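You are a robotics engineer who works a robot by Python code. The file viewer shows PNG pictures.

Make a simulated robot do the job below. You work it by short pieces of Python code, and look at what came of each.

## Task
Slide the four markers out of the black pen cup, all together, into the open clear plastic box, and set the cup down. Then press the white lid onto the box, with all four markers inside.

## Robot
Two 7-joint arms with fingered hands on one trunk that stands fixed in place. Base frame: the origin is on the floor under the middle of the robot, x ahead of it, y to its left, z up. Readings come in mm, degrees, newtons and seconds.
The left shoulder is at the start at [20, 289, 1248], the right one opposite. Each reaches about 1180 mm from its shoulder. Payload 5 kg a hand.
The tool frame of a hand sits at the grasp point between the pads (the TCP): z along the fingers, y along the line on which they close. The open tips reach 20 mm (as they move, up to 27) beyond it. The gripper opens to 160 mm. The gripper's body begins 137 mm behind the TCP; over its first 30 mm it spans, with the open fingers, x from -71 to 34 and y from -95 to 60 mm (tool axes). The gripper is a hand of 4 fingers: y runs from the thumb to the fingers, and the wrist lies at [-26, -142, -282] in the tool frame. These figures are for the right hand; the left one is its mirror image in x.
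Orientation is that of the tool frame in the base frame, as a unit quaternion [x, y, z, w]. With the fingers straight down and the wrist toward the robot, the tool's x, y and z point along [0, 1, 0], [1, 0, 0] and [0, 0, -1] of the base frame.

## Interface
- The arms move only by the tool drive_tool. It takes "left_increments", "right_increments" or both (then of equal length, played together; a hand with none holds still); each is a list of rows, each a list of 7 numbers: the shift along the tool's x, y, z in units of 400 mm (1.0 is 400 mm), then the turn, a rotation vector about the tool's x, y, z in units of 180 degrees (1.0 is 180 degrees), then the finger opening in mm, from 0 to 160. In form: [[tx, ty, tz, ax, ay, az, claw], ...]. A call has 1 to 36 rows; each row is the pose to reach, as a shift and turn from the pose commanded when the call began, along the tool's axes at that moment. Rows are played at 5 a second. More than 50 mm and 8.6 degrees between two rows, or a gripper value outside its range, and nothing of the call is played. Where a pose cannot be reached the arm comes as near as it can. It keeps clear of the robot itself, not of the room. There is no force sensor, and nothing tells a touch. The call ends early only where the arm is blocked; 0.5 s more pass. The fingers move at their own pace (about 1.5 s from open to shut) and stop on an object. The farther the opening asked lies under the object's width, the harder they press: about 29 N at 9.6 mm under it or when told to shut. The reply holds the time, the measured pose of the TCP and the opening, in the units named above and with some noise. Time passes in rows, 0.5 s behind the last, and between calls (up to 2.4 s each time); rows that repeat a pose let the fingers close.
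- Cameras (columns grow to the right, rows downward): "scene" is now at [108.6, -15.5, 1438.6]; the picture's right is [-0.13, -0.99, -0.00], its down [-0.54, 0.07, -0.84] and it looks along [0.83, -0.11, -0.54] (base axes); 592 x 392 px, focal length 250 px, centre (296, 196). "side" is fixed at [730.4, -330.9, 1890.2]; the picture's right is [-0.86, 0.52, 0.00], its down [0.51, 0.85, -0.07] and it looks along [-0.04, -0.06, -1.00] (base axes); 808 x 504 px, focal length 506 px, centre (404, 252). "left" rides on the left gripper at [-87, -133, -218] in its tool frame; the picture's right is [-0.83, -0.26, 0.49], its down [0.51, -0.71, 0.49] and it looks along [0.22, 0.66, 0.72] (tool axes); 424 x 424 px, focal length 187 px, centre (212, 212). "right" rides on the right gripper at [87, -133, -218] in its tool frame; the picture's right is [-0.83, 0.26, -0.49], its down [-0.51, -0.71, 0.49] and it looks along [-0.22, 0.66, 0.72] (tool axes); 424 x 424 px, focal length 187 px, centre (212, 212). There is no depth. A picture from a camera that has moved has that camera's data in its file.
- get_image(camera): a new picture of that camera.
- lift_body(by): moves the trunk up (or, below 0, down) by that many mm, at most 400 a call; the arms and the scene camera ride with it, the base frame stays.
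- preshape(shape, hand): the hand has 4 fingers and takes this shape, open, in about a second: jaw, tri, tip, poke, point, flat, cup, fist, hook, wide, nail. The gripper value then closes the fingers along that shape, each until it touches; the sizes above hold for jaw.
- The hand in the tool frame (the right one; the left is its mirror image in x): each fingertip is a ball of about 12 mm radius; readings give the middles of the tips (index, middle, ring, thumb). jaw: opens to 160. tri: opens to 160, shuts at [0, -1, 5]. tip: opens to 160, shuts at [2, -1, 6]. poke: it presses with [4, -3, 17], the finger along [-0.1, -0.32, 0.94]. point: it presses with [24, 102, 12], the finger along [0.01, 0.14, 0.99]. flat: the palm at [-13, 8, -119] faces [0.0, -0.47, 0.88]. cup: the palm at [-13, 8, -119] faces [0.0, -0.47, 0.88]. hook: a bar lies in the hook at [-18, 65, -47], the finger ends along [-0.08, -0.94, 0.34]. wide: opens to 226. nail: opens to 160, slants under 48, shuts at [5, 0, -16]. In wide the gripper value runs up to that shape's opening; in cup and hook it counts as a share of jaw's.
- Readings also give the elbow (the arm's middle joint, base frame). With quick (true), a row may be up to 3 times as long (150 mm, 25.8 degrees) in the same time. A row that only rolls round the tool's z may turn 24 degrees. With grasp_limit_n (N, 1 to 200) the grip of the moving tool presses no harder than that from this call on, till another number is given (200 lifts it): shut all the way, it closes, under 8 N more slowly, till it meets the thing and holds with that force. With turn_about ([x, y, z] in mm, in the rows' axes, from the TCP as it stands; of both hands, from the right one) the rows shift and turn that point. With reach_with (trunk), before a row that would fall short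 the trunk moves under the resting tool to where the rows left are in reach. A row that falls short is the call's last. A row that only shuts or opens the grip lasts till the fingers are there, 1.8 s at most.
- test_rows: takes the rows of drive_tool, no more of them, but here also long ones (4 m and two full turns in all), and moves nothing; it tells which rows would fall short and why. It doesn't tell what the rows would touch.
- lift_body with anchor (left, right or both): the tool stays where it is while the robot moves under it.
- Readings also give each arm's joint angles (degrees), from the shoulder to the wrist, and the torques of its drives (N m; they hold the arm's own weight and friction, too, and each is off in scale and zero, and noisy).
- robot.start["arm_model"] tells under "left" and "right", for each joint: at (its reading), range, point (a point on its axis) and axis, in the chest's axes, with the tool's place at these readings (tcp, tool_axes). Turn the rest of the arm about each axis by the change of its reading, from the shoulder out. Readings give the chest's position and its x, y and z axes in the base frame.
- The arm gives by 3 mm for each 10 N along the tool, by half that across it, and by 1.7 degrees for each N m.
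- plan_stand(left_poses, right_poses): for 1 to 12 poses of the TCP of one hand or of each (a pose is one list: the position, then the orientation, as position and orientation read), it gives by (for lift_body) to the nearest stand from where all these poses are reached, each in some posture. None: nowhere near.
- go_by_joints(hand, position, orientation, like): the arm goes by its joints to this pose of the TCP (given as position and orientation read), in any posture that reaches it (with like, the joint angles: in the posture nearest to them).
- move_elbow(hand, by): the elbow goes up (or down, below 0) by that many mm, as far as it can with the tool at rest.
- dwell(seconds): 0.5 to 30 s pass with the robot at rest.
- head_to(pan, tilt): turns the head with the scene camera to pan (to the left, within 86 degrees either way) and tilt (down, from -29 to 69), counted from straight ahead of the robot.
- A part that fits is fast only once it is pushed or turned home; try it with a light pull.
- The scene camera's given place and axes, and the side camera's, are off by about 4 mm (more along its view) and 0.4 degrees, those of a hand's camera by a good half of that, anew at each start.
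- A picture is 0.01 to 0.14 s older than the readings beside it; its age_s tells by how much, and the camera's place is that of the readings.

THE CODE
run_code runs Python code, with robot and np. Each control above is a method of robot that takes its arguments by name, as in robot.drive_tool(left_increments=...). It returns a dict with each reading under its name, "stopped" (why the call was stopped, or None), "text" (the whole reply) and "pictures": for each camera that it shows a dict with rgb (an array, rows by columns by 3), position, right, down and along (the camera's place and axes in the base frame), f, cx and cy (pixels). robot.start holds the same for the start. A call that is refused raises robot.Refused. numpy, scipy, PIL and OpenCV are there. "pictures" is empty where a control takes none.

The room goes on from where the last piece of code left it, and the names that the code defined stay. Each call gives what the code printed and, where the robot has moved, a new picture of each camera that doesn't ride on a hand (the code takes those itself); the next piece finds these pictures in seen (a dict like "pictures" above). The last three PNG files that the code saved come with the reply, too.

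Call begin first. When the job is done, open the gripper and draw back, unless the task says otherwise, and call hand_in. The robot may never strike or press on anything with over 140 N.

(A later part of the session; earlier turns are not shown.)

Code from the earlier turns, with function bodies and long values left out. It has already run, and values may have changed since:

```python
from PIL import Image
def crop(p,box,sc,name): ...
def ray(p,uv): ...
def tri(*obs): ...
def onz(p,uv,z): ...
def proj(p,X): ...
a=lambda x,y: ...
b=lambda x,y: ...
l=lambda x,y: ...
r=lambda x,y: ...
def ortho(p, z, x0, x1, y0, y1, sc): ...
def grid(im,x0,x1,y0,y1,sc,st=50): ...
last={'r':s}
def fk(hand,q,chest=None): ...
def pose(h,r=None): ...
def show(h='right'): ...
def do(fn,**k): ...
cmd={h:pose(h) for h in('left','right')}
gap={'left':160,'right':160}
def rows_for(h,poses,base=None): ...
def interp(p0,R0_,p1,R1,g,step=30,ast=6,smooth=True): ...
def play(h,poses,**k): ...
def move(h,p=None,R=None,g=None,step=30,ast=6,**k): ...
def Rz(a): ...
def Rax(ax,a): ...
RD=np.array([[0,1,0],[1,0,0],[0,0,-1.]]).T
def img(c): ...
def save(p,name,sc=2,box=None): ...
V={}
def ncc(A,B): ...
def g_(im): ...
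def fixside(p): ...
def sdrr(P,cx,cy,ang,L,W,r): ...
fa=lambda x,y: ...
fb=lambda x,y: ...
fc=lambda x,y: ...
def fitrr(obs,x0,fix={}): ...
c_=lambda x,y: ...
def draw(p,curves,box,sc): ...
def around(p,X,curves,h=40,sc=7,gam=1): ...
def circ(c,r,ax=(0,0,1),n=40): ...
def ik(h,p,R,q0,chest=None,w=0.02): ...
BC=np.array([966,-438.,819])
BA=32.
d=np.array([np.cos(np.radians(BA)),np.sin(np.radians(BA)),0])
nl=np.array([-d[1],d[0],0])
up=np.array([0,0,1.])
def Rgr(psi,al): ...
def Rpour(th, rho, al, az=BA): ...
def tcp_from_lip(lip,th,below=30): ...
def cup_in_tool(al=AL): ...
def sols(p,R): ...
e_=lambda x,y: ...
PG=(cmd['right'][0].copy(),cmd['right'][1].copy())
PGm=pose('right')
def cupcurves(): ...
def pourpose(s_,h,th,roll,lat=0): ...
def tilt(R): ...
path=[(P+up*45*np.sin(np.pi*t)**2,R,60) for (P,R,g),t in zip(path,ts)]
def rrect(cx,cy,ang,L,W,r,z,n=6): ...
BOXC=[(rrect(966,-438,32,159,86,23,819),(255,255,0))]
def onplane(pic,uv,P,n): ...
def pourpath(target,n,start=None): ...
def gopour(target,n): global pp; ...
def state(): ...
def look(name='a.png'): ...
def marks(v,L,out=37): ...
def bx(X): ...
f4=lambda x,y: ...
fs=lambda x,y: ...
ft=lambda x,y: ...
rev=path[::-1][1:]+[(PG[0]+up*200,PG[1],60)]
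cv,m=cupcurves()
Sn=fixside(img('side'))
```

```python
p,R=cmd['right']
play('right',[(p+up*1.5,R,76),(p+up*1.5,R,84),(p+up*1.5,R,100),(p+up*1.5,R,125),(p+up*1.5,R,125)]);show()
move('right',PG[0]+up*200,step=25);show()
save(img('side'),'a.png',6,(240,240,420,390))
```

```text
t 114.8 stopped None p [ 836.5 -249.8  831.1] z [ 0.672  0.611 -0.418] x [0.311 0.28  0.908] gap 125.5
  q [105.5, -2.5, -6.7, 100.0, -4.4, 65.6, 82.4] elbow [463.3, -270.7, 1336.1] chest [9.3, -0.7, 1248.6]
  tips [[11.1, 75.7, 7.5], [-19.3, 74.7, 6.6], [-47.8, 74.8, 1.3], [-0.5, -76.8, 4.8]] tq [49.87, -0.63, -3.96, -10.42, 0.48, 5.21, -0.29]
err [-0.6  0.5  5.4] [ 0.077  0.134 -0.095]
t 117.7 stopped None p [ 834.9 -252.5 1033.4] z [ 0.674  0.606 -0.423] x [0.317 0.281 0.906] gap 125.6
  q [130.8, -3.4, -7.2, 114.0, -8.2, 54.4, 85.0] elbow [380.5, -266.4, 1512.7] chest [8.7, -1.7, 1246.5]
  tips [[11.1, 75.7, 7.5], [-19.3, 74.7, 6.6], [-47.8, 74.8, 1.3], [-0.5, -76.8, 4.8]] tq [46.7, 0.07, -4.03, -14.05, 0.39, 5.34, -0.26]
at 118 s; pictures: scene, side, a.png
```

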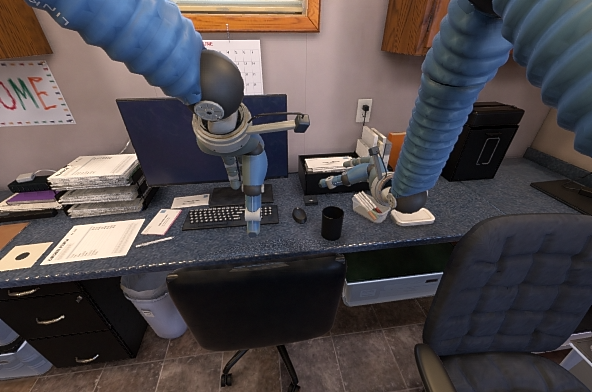

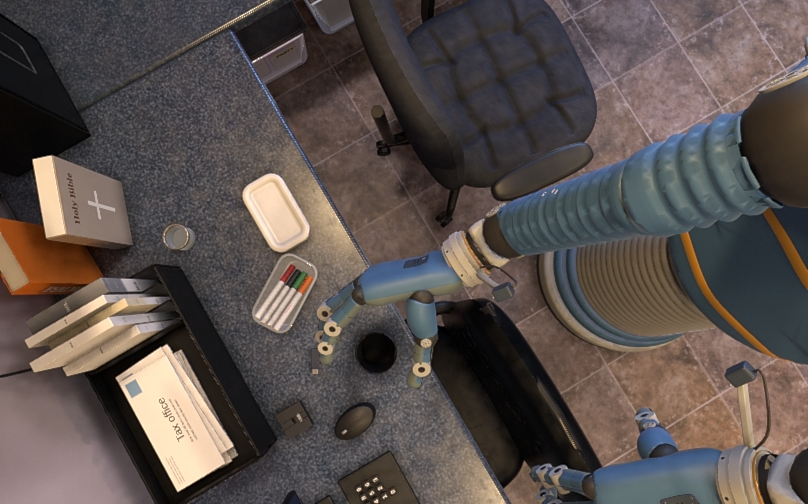

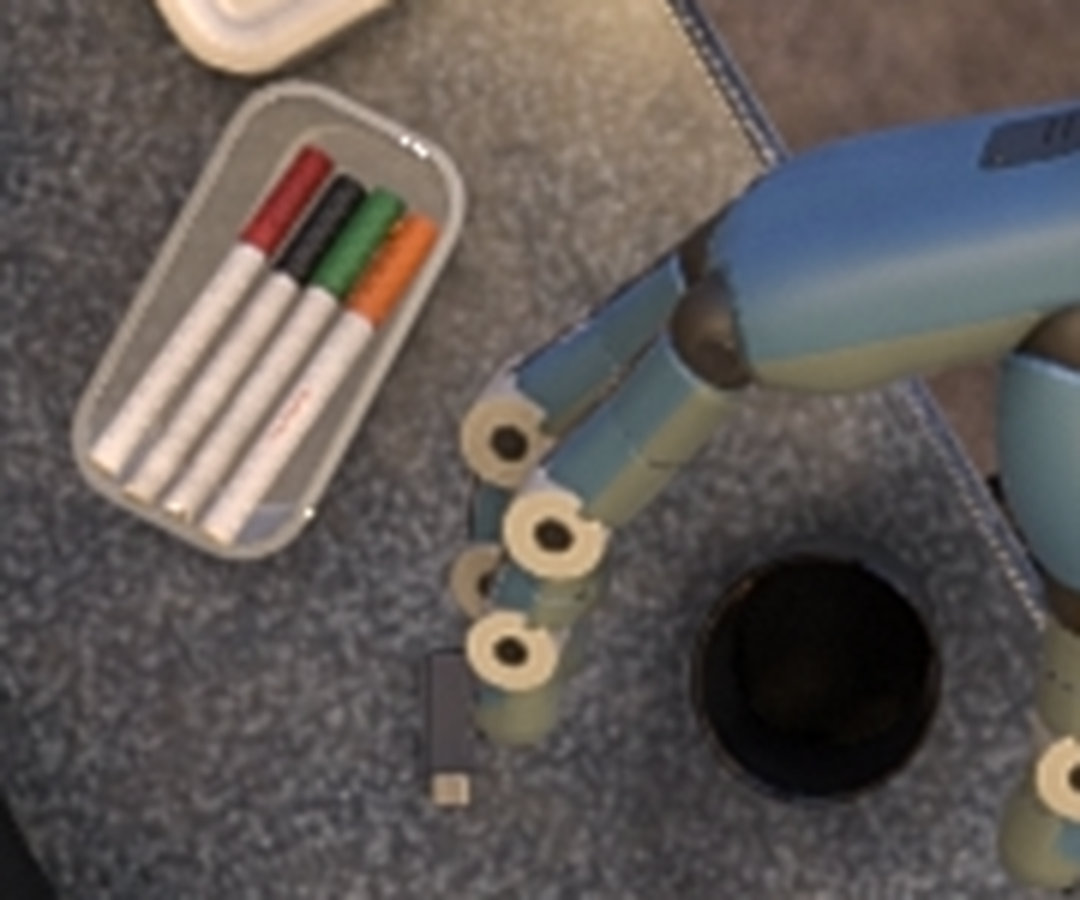

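```python
move('right',[850,-400,1060],RD)
r_=do('preshape',shape='poke',hand='right');show();gap['right']=160
move('right',[900,-540,930],RD);show()
V['y']=img('right');save(V['y'],'a.png',2.5)
save(V['y'],'b.png',9,(80,160,200,280))
```

```text
err [-0.8  1.   3.6] [0.162 0.    0.   ]
t 123.1 stopped None p [ 848.9 -398.4 1063. ] z [ 0.  0. -1.] x [0.001 1.    0.   ] gap 0.1
  q [133.5, -6.7, -27.0, 81.4, -117.3, 31.2, 124.6] elbow [366.1, -252.2, 1531.5] chest [10.0, -1.1, 1247.2]
  tips [[3.9, 6.6, 6.7], [-16.2, -5.6, -66.3], [-45.4, -11.3, -77.1], [22.1, -2.4, -57.0]] tq [52.52, -3.01, -10.32, -19.84, 1.53, -1.83, 0.21]
err [1.4 1.5 2.1] [0.162 0.324 0.   ]
t 125.6 stopped None p [ 901.4 -538.5  932.1] z [-0.006  0.003 -1.   ] x [0.    1.    0.003] gap 0.1
  q [115.1, 8.6, -27.4, 60.1, -117.2, 32.5, 119.3] elbow [431.5, -372.3, 1403.9] chest [11.3, -3.1, 1247.4]
  tips [[6.0, 2.0, 4.6], [-14.7, -4.7, -73.8], [-44.7, -10.9, -85.4], [10.8, -5.3, -64.3]] tq [58.68, -5.95, -6.75, -20.5, 1.65, -1.37, 0.23]
at 126 s; pictures: scene, side, a.png, b.png
```

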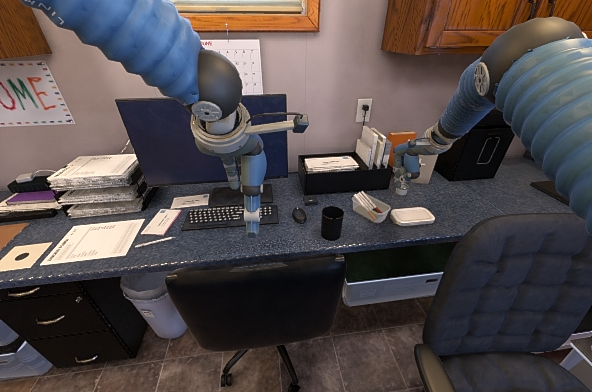

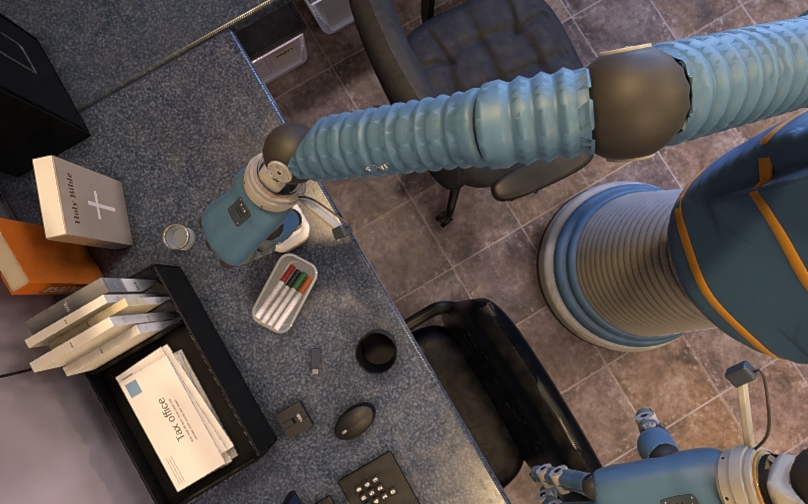

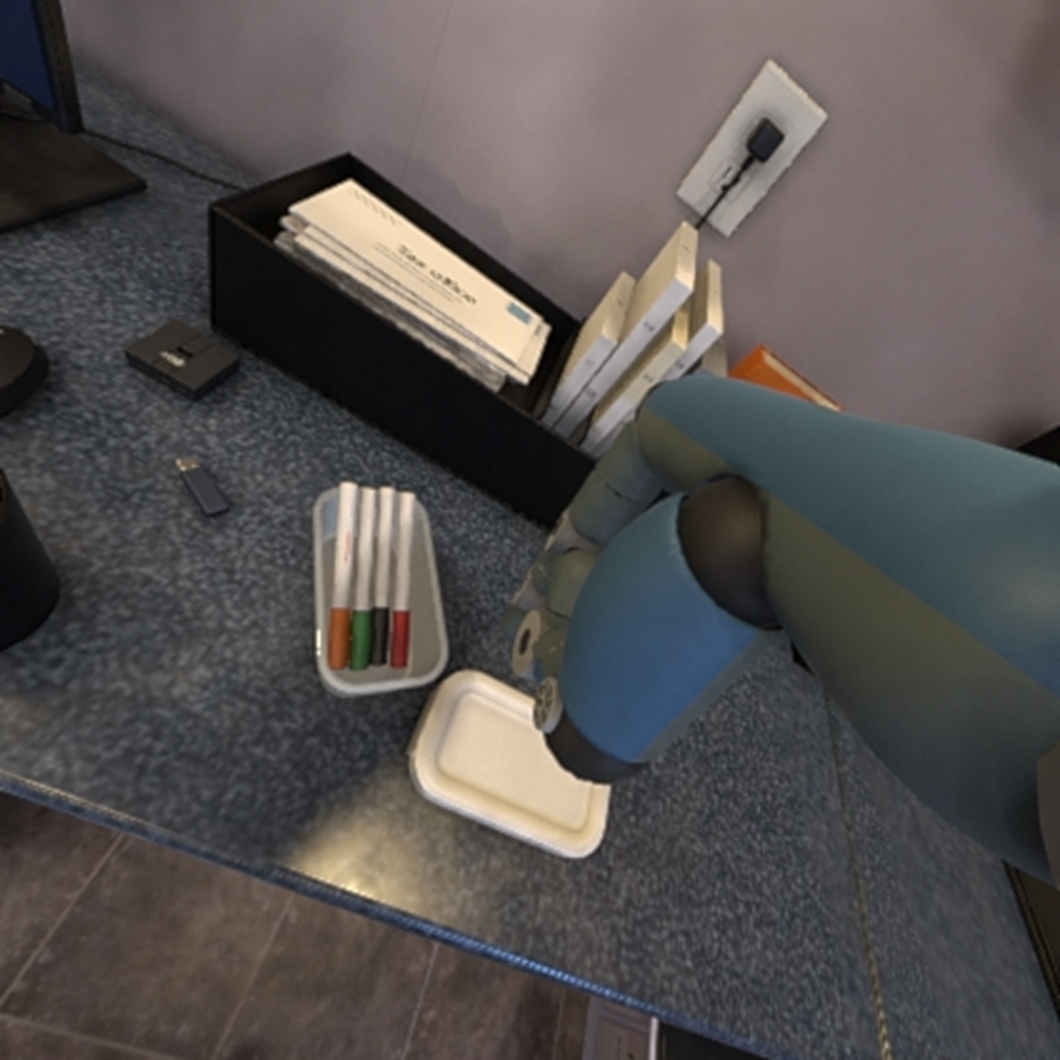

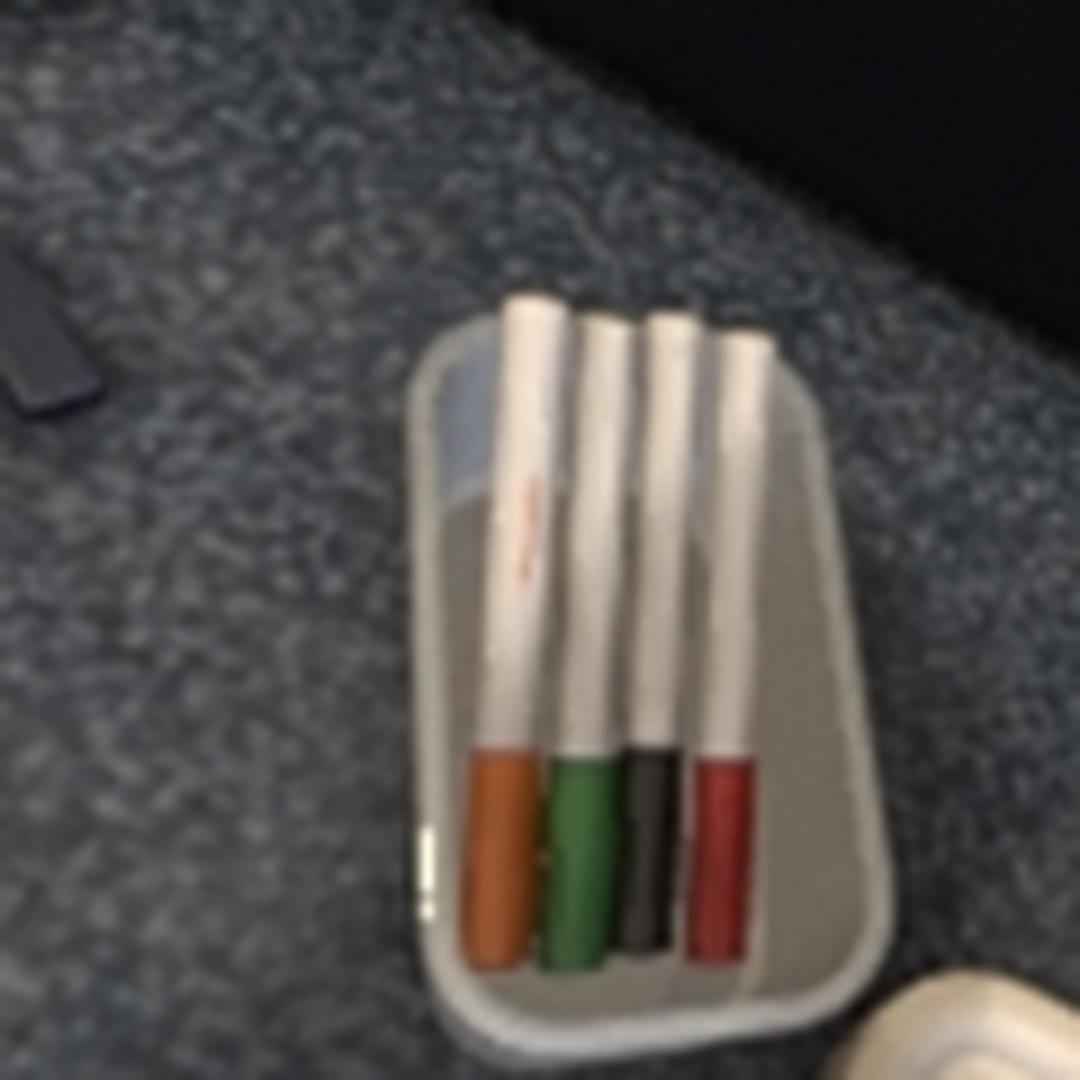

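```python
Sn=fixside(img('side'))
fy=lambda x,y:(80+x/9,160+y/9);fz=lambda x,y:(240+x/11,245+y/11)
rim2=[(V['y'],[fy(*q) for q in [(480,325),(432,362),(421,450),(426,650),(430,880),(455,985),(530,1033),(650,1026),(780,1012),(855,980),(882,900),(850,680),(815,440),(795,385)]]),
(Sn,[fz(*q) for q in [(540,107),(470,125),(410,200),(290,435),(170,660),(146,740),(175,825),(400,948),(470,955),(545,915),(620,770),(730,560),(835,350),(835,275),(760,212),(640,148)]])]
xb,er=fitrr(rim2,[943,-452,32,159,86,23,819]);print(xb,er)
xb,er=fitrr(rim2,[943,-452,32,159,86,23,819],{3:159,4:86.5,5:23});print(xb,er)
def setbox(cx,cy,ang,z=819):
    global BC,BA,d,nl,BOXC
    BC=np.array([cx,cy,z],float);BA=ang;d=np.array([np.cos(np.radians(BA)),np.sin(np.radians(BA)),0]);nl=np.array([-d[1],d[0],0]);BOXC=[(rrect(cx,cy,ang,159,86,23,z),(255,255,0))]
setbox(*xb[:3])
for n,A,B,A2,B2 in [('o',(535,298),(398,927),(498,965),(778,352)),('g',(607,318),(322,885),(575,968),(714,300)),('k',(675,314),(250,850),(643,952),(645,275)),('r',(746,335),(192,795),(715,962),(587,225))]:
    X,e1=tri((V['y'],fy(*A)),(Sn,fz(*B)));Y,e2=tri((V['y'],fy(*A2)),(Sn,fz(*B2)));print(n,bx(X),e1,bx(Y),e2)
```

```text
[ 942.311 -451.086   32.159  154.459   85.305   22.027  825.731] 0.5952992099975899
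[ 944.648 -451.29    32.239  159.      86.5     23.     819.898] 1.154036147429811
o [69.3 23.5 24.7] [0.7, 0.7] [-54.   26.3 -35.8] [1.3, 1.3]
g [69.8  6.9 19.1] [0.0, 0.0] [-57.8  12.1 -29.3] [0.6, 0.6]
k [69.3 -6.9 23.6] [0.3, 0.3] [-56.1  -2.  -29.2] [0.3, 0.3]
r [ 65.  -21.6  24.4] [0.2, 0.2] [-59.7 -16.8 -29.3] [0.3, 0.3]
at 126 s; pictures: none, as the robot has not moved
```

```python
setbox(944,-451.2,32.2)
Rp=Rax(-nl,15)@Rz(BA)@RD;print(Rp[:,2],Rp@[-.1,-.32,.94])
def resync(h='right'):
    cmd[h]=pose(h)
def tipw(i=0):
    p,R=pose('right');return p+R@last['r']['right_fingertips'][i]
TIP=np.array([5.5,1.5,5.])
OFF=np.zeros(3)
def poke_to(s_,lat,h,step=20,quiet=False):
    move('right',BC+d*s_+nl*lat+up*h-Rp@TIP-OFF,Rp,step=step);print('tip',bx(tipw()),'tq',last['r']['right_joint torques'])
def look2(name='a.png',X=None):
    v=img('right');Sn=fixside(img('side'));Ln=img('left');cv=[(np.array([tipw()]),(255,0,255))]
    X=BC+d*20 if X is None else X
    Image.fromarray(np.hstack([around(v,X,cv+BOXC,75,4),around(Sn,BC,cv+BOXC,50,6),around(Ln,BC,cv,37,8,.7).repeat(1,0)[:592].take(np.clip(np.arange(600),0,591),0)])).save(name);return v
poke_to(96,15,70)
poke_to(96,15,32,step=10);show()
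V['z']=look2()
```

```text
[ 0.219  0.138 -0.966] [-0.002 -0.12  -0.991]
err [-5.551 -7.233  5.559] [-0.163  1.731 -1.374]
tip [87.9 12.3 76.1] tq [65.54, 0.05, 1.94, -22.72, 3.19, -0.98, 0.2]
err [-9.851 -5.933 22.359] [-0.173  1.477 -1.393]
tip [84.9 15.7 54.9] tq [61.14, -0.9, 0.8, -21.22, 2.76, -0.48, 0.35]
t 130.2 stopped None p [1008.  -399.4  877.8] z [ 0.197  0.13  -0.972] x [-0.512  0.859  0.011] gap 0.1
  q [91.0, 14.4, -11.5, 19.3, -114.9, 47.4, 102.0] elbow [452.1, -407.6, 1221.3] chest [11.1, -2.6, 1248.4]
  tips [[6.0, 2.0, 4.6], [-14.7, -4.7, -73.8], [-44.7, -10.9, -85.4], [10.8, -5.3, -64.3]] tq [61.14, -0.9, 0.8, -21.22, 2.76, -0.48, 0.35]
at 130 s; pictures: scene, side, a.png
```

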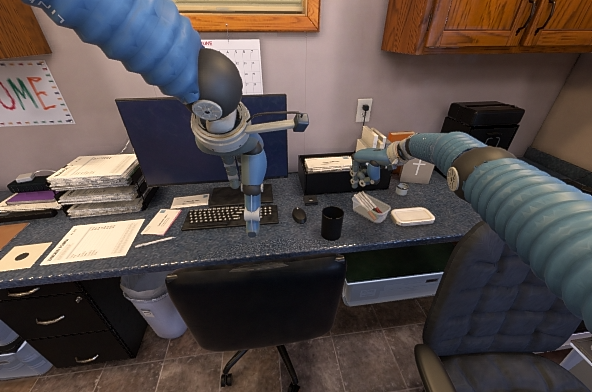

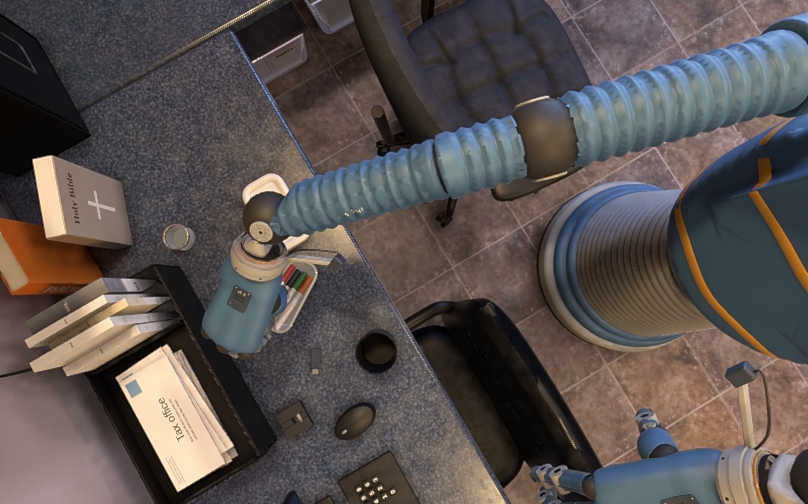

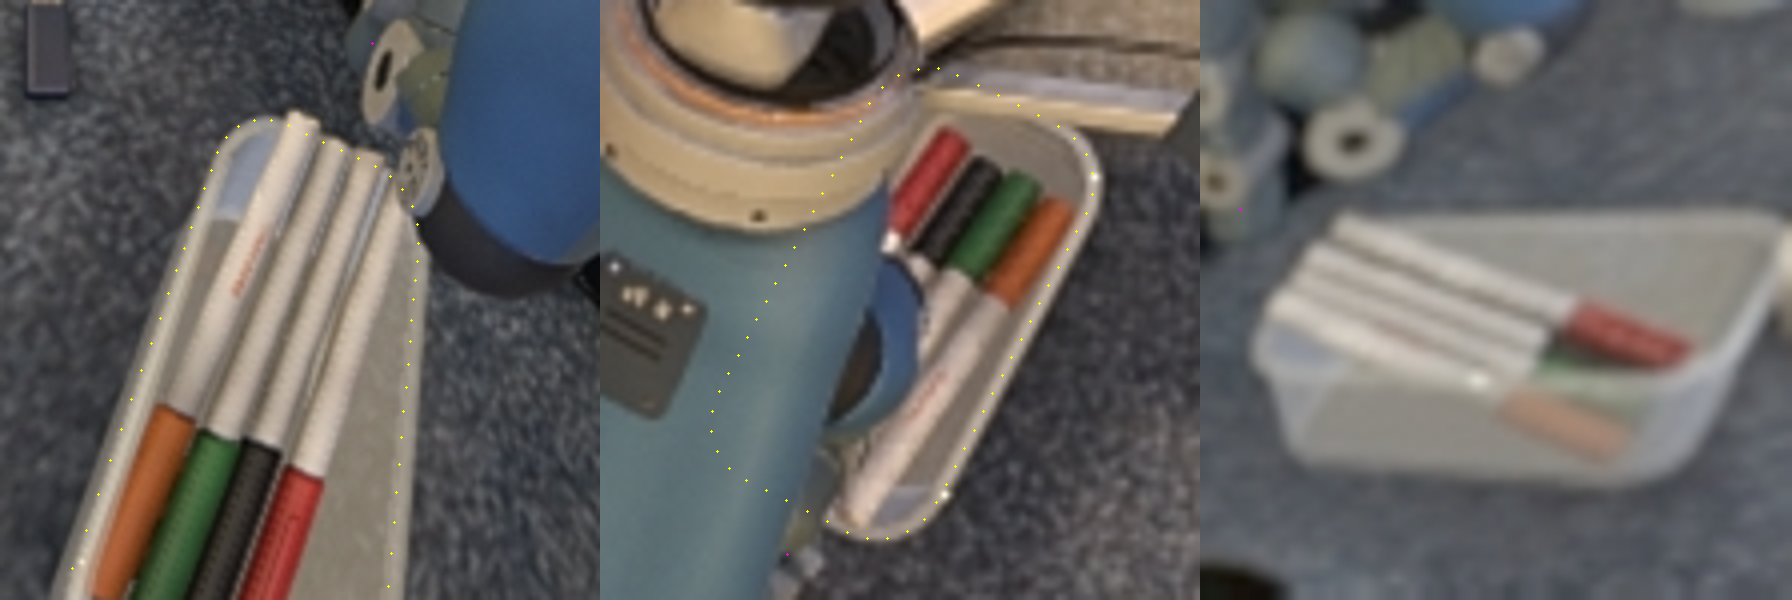

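```python
resync()
def play(h,poses,**k):
    r=None
    for i in range(0,len(poses),36):
        ch=poses[i:i+36];rows=rows_for(h,ch)
        t=robot.test_rows(**{h+'_increments':rows})['text']
        if not t.startswith('every row'): raise RuntimeError(t)
        r=do('drive_tool',**{h+'_increments':rows},**k)
        gap[h]=ch[-1][2]
        if r['stopped']:
            cmd[h]=pose(h);raise RuntimeError(r['text'][:400])
        cmd[h]=(ch[-1][0].copy(),ch[-1][1].copy())
    return r
Rp=Rz(5)@Rax([0,-1,0],20)@RD;print(Rp[:,2],Rp@[-.1,-.32,.94])
poke_to(85,15,75)
poke_to(96,15,36,step=10);show()
V['z']=look2()
```

```text
[ 0.341  0.03  -0.94 ] [ 0.029 -0.098 -0.993]
err [ 0.095  0.964 -0.185] [-0.306 -0.391 -0.367]
tip [86.2 16.  75.3] tq [60.87, -3.38, 2.0, -20.31, 0.77, 3.3, 0.38]
err [-1.113 -0.198  0.015] [-0.25  -0.389 -0.685]
tip [95.5 15.6 36.6] tq [60.52, -3.52, 1.57, -21.16, 0.84, 3.46, 0.34]
t 135.5 stopped None p [1013.5 -393.3  859.2] z [ 0.347  0.022 -0.937] x [-0.075  0.997 -0.005] gap 0.1
  q [105.7, 11.3, -1.3, 57.6, -54.4, 15.0, 43.1] elbow [452.9, -380.8, 1332.8] chest [12.2, -1.8, 1246.8]
  tips [[6.0, 2.0, 4.6], [-14.7, -4.7, -73.8], [-44.7, -10.9, -85.4], [10.8, -5.3, -64.3]] tq [60.52, -3.52, 1.57, -21.16, 0.84, 3.46, 0.34]
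at 136 s; pictures: scene, side, a.png
```

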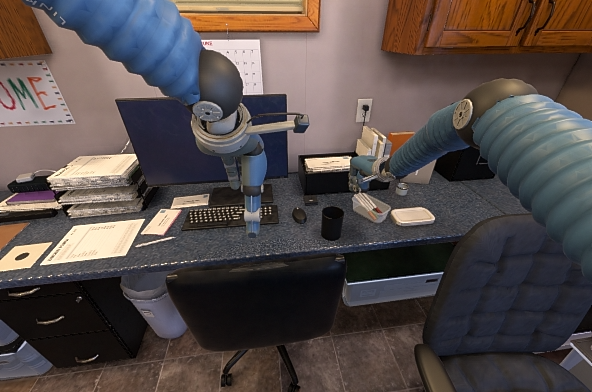

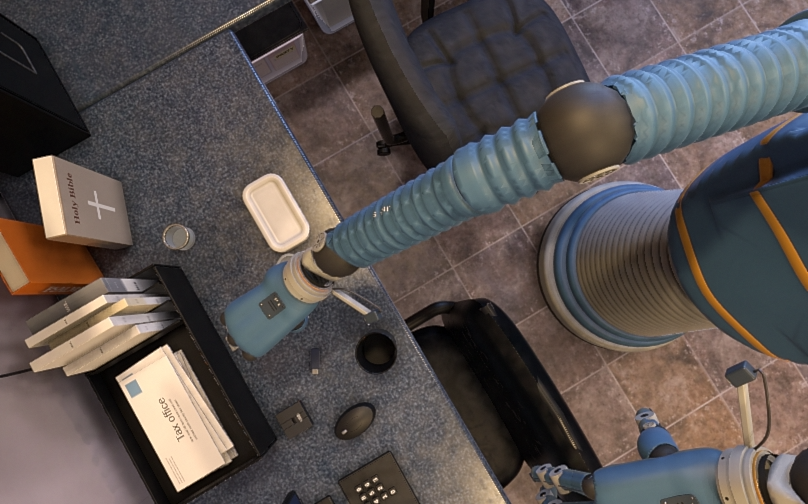

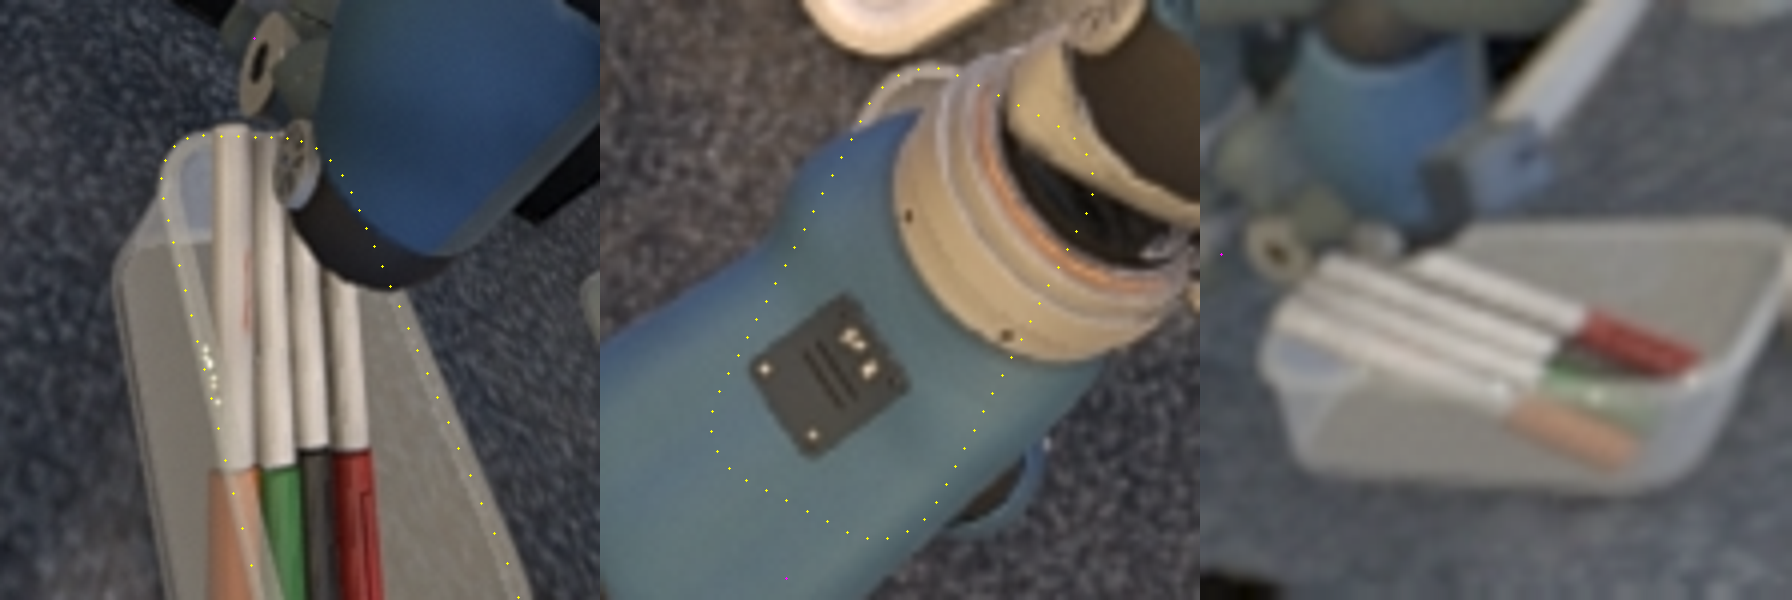

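```python
Ln=img('left');v=V['z']
X=BC+d*20;u0,v0=[int(x)-75 for x in proj(v,X)];u1,v1=[int(x)-37 for x in proj(Ln,BC)]
p,R=pose('right')
for A,B in [((258,62),(75,248)),((293,165),(175,240))]:
    T,e=tri((v,(u0+A[0]/4,v0+A[1]/4)),(Ln,(u1+B[0]/8,v1+B[1]/8)));print(bx(T),R.T@(T-p),e)
Image.fromarray(around(Ln,BC+d*60+up*40,[(np.array([tipw(i) for i in range(4)]),(255,0,255))]+BOXC,50,10,.7)).save('a.png')
Image.fromarray(around(seen['scene'],BC+d*60+up*40,[(np.array([tipw(i) for i in range(4)]),(255,0,255))]+BOXC,40,12,.7)).save('b.png')
```

```text
[55.8 55.2 71.9] [ 22.237 -35.97  -47.33 ] [0.6, 0.6]
[13.3 77.8 92.6] [ 22.241 -73.891 -83.454] [1.1, 1.1]
at 136 s; pictures: a.png, b.png
```

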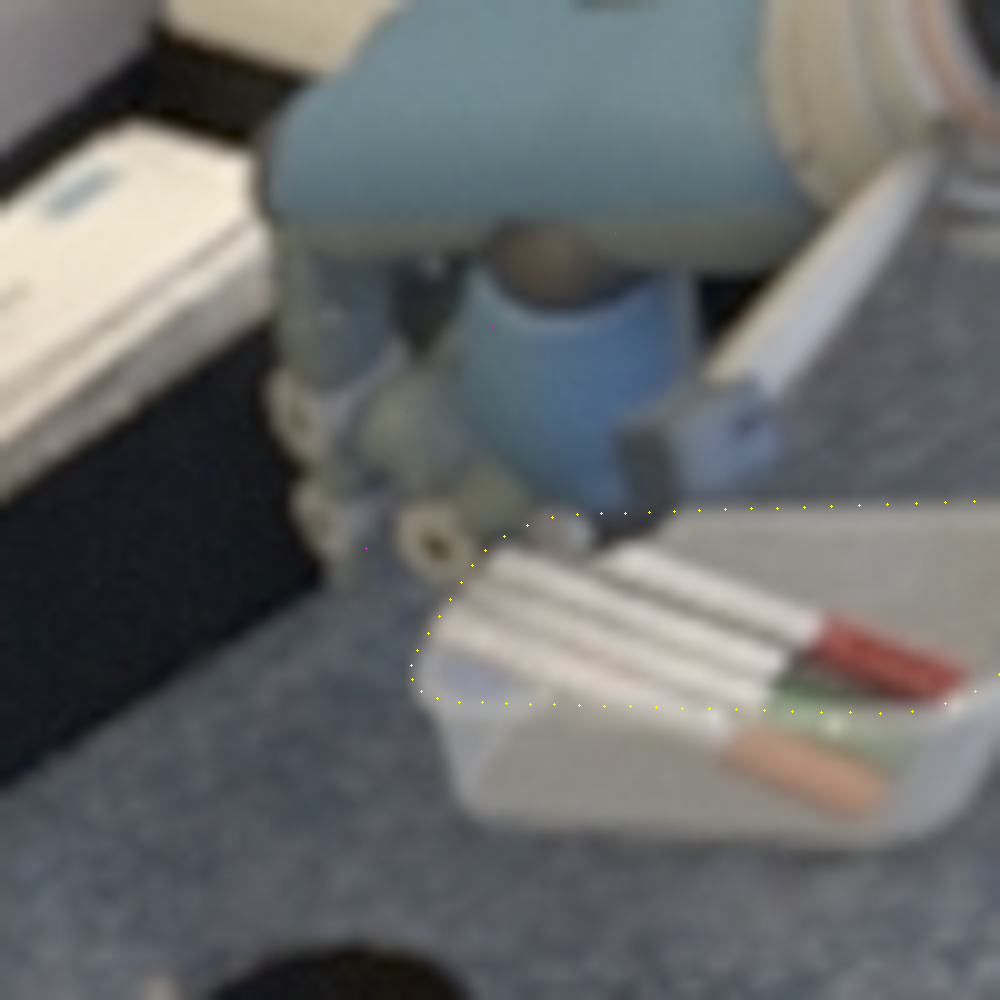

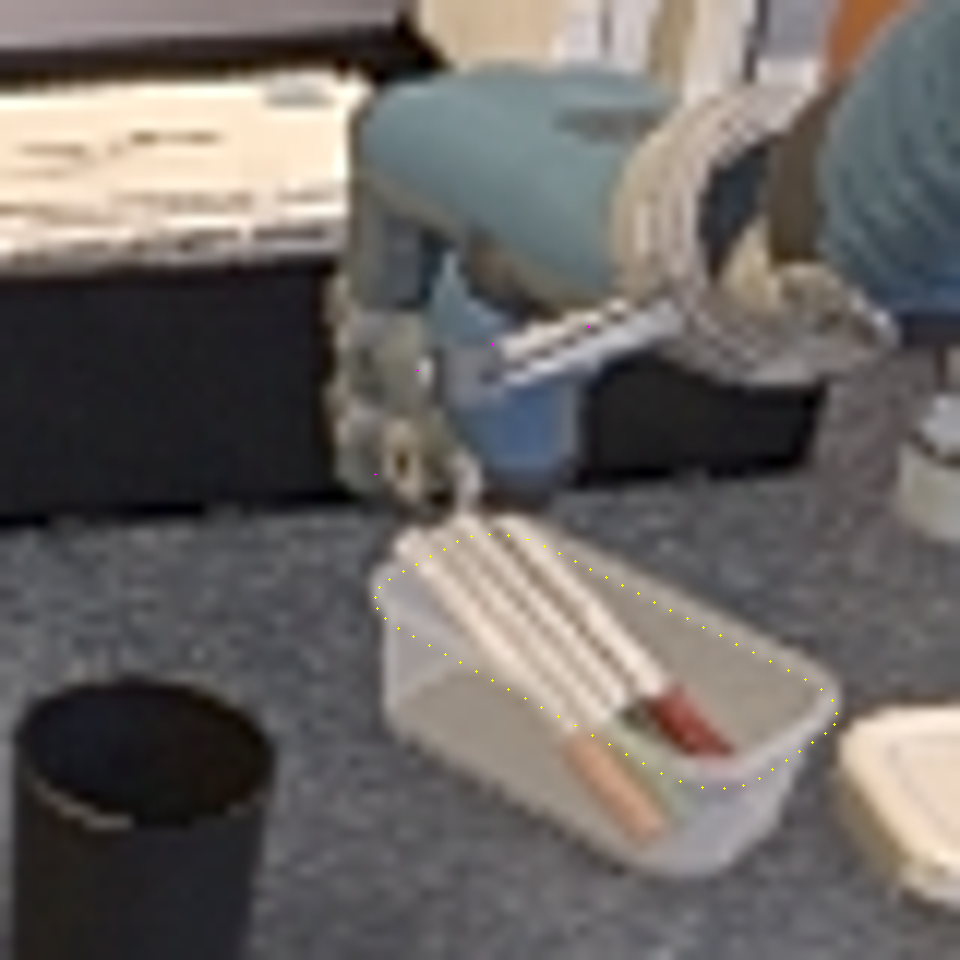

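```python
Rp=Rz(5)@Rax([0,-1,0],15)@RD
poke_to(96,15,19,step=6)
poke_to(73,15,18,step=4)
V['aa']=look2('a.png')
```

```text
err [-2.188  0.269  0.659] [-0.22  -0.054 -0.207]
tip [94.9 16.6 20.2] tq [61.83, -1.57, 3.41, -22.34, 0.83, 0.78, 0.23]
err [-1.126  0.525 -1.041] [-0.143  0.03  -0.196]
tip [72.4 15.6 17.4] tq [60.99, -2.36, 7.62, -20.18, 0.26, 2.27, 0.38]
at 141 s; pictures: scene, side, a.png
```

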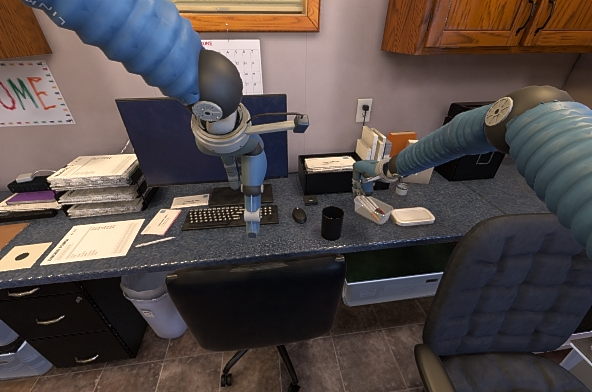

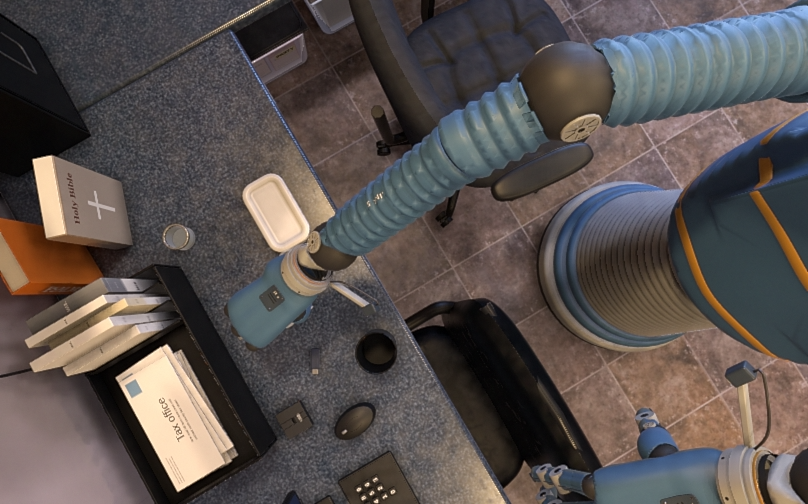

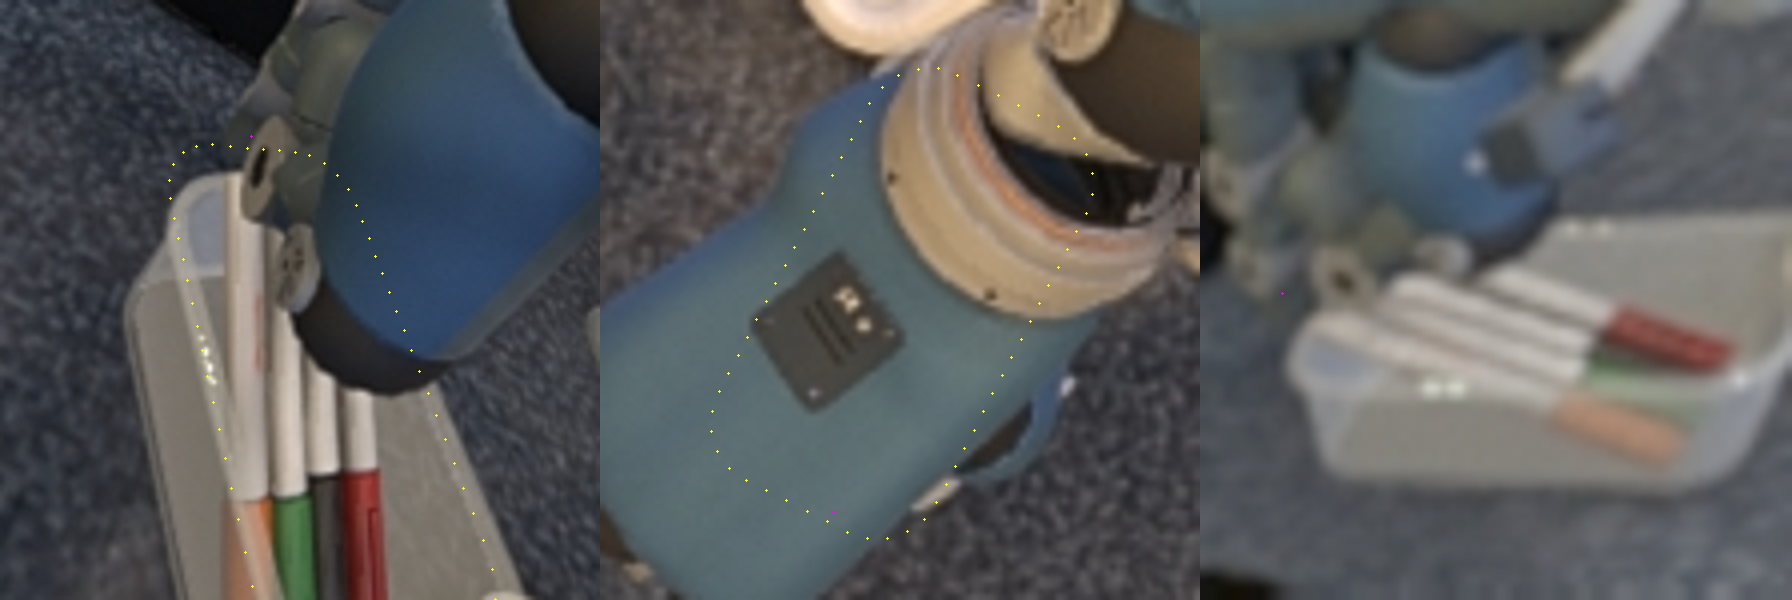

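```python
poke_to(74,15,80,step=15)
def tip_to(X,step=20):
    move('right',np.array(X,float)-Rp@TIP,Rp,step=step)
tip_to([1000,-330,900]);
V['ab']=img('right')
tip_to([1030,-320,790],step=15);show()
for z in [783,780,777,774,771,768]:
    r_=play('right',[(np.array([1030,-320,z])-Rp@TIP,Rp,160)]*2)
    print(z,tipw(),r_['right_fingertips'][0],r_['right_joint torques'])
    if tipw()[2]-z>2.5: break
V['ac']=img('right');save(V['ac'],'a.png',2.5)
```

```text
err [-3.372  0.192 -1.741] [-0.06  -0.047 -0.185]
tip [70.6 16.7 78.6] tq [60.23, -4.74, 4.11, -21.81, 0.76, 1.03, 0.33]
err [-0.747  0.018  0.759] [-0.115 -0.13  -0.357]
err [ 2.153 -1.282 -1.541] [-0.391 -0.072 -0.144]
t 150.4 stopped None p [1029.9 -327.   792.9] z [ 0.259  0.015 -0.966] x [-0.085  0.996 -0.007] gap 0.1
  q [96.4, 6.0, 0.4, 44.0, -93.4, 7.6, 85.7] elbow [462.4, -336.8, 1261.2] chest [10.7, -1.3, 1246.5]
  tips [[5.0, 1.1, 4.5], [-14.7, -4.7, -73.8], [-44.7, -10.9, -85.4], [11.2, -6.7, -65.7]] tq [63.29, -0.79, 0.85, -22.66, 0.58, 0.64, 0.36]
783 [1030.103 -320.735  782.734] [5.0, 1.1, 4.5] [63.7, 0.22, 1.08, -22.47, 0.67, 0.39, 0.38]
780 [1030.698 -321.941  779.224] [5.0, 1.1, 4.5] [63.57, 0.18, 0.99, -22.51, 0.69, 0.48, 0.26]
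777 [1030.398 -321.441  776.124] [5.0, 1.1, 4.5] [63.28, 0.49, 1.41, -21.98, 0.54, 0.52, 0.31]
774 [1030.203 -321.035  773.034] [5.0, 1.1, 4.5] [63.74, -0.2, 0.94, -22.41, 0.62, 0.46, 0.28]
771 [1030.21  -321.741  772.33 ] [5.0, 1.1, 4.5] [60.87, -0.67, 1.48, -20.78, 0.58, 0.64, 0.18]
768 [1031.258 -321.152  773.096] [5.7, 0.9, 4.4] [57.16, -0.82, 0.95, -19.26, 0.48, 0.52, 0.14]
at 155 s; pictures: scene, side, a.png
```

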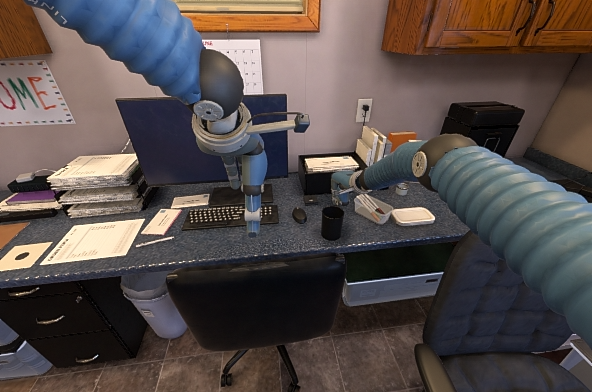

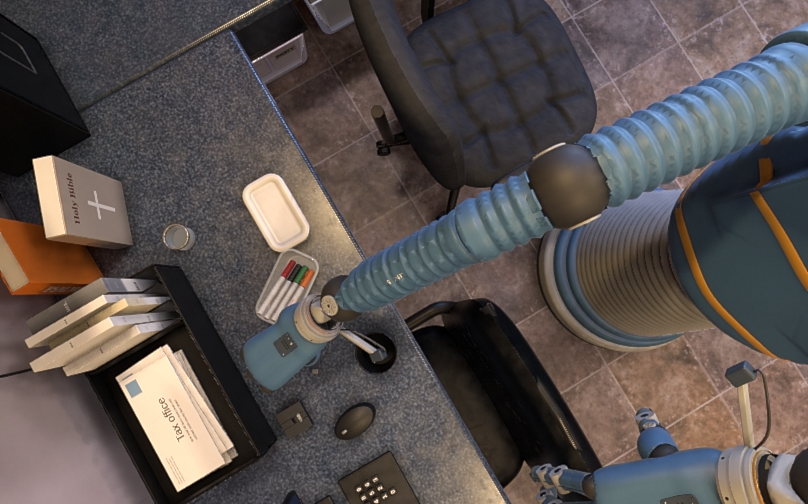

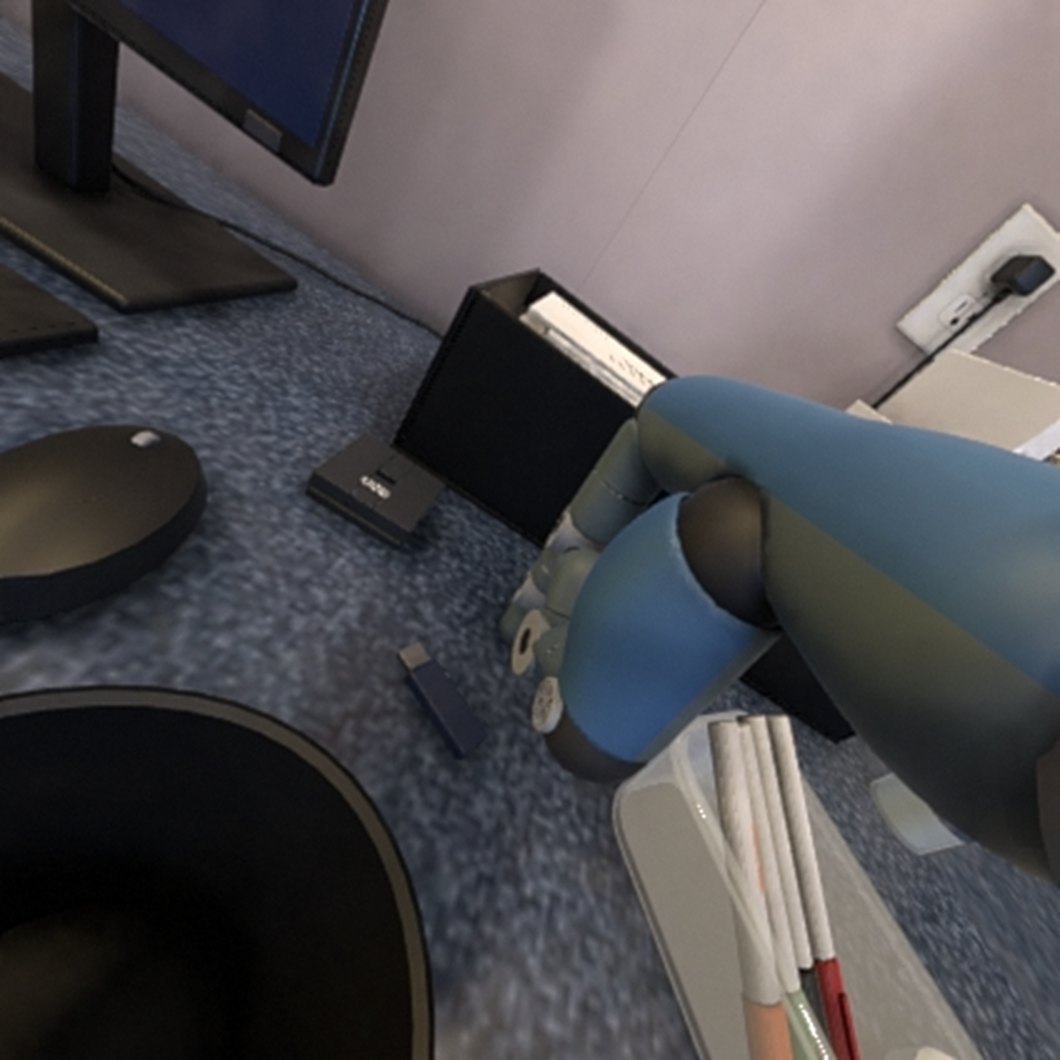

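```python
tip_to([1025,-320,900],step=20)
Rp2=Rz(5)@Rax([0,-1,0],10)@RD
move('right',[960,-540,900],Rp2);V['ad']=img('right')
move('right',[860,-640,930],RD);V['ae']=img('right');show()
Sn=img('side');SR=Sn
save(V['ad'],'a.png',2.5);save(V['ae'],'b.png',2.5);save(Sn,'c.png',11,(240,240,340,340))
```

```text
err [-3.747  0.118 -0.941] [-0.143  0.03  -0.196]
err [-4.8 -0.2  2.4] [ 0.036 -0.475 -0.523]
err [-4.7  0.  -0.7] [-0.162 -0.486 -0.486]
t 162.9 stopped None p [ 855.3 -640.   929.3] z [ 0.008 -0.003 -1.   ] x [ 0.008  1.    -0.003] gap 0.1
  q [116.6, 16.8, -29.1, 60.9, -114.9, 34.9, 109.3] elbow [414.3, -434.0, 1411.2] chest [10.2, -4.8, 1245.9]
  tips [[5.7, 0.9, 4.4], [-14.7, -4.7, -73.8], [-44.7, -10.9, -85.4], [11.4, -5.9, -64.1]] tq [54.13, -10.38, -5.18, -19.98, 1.73, -0.85, 0.29]
at 163 s; pictures: scene, side, a.png, b.png, c.png
```

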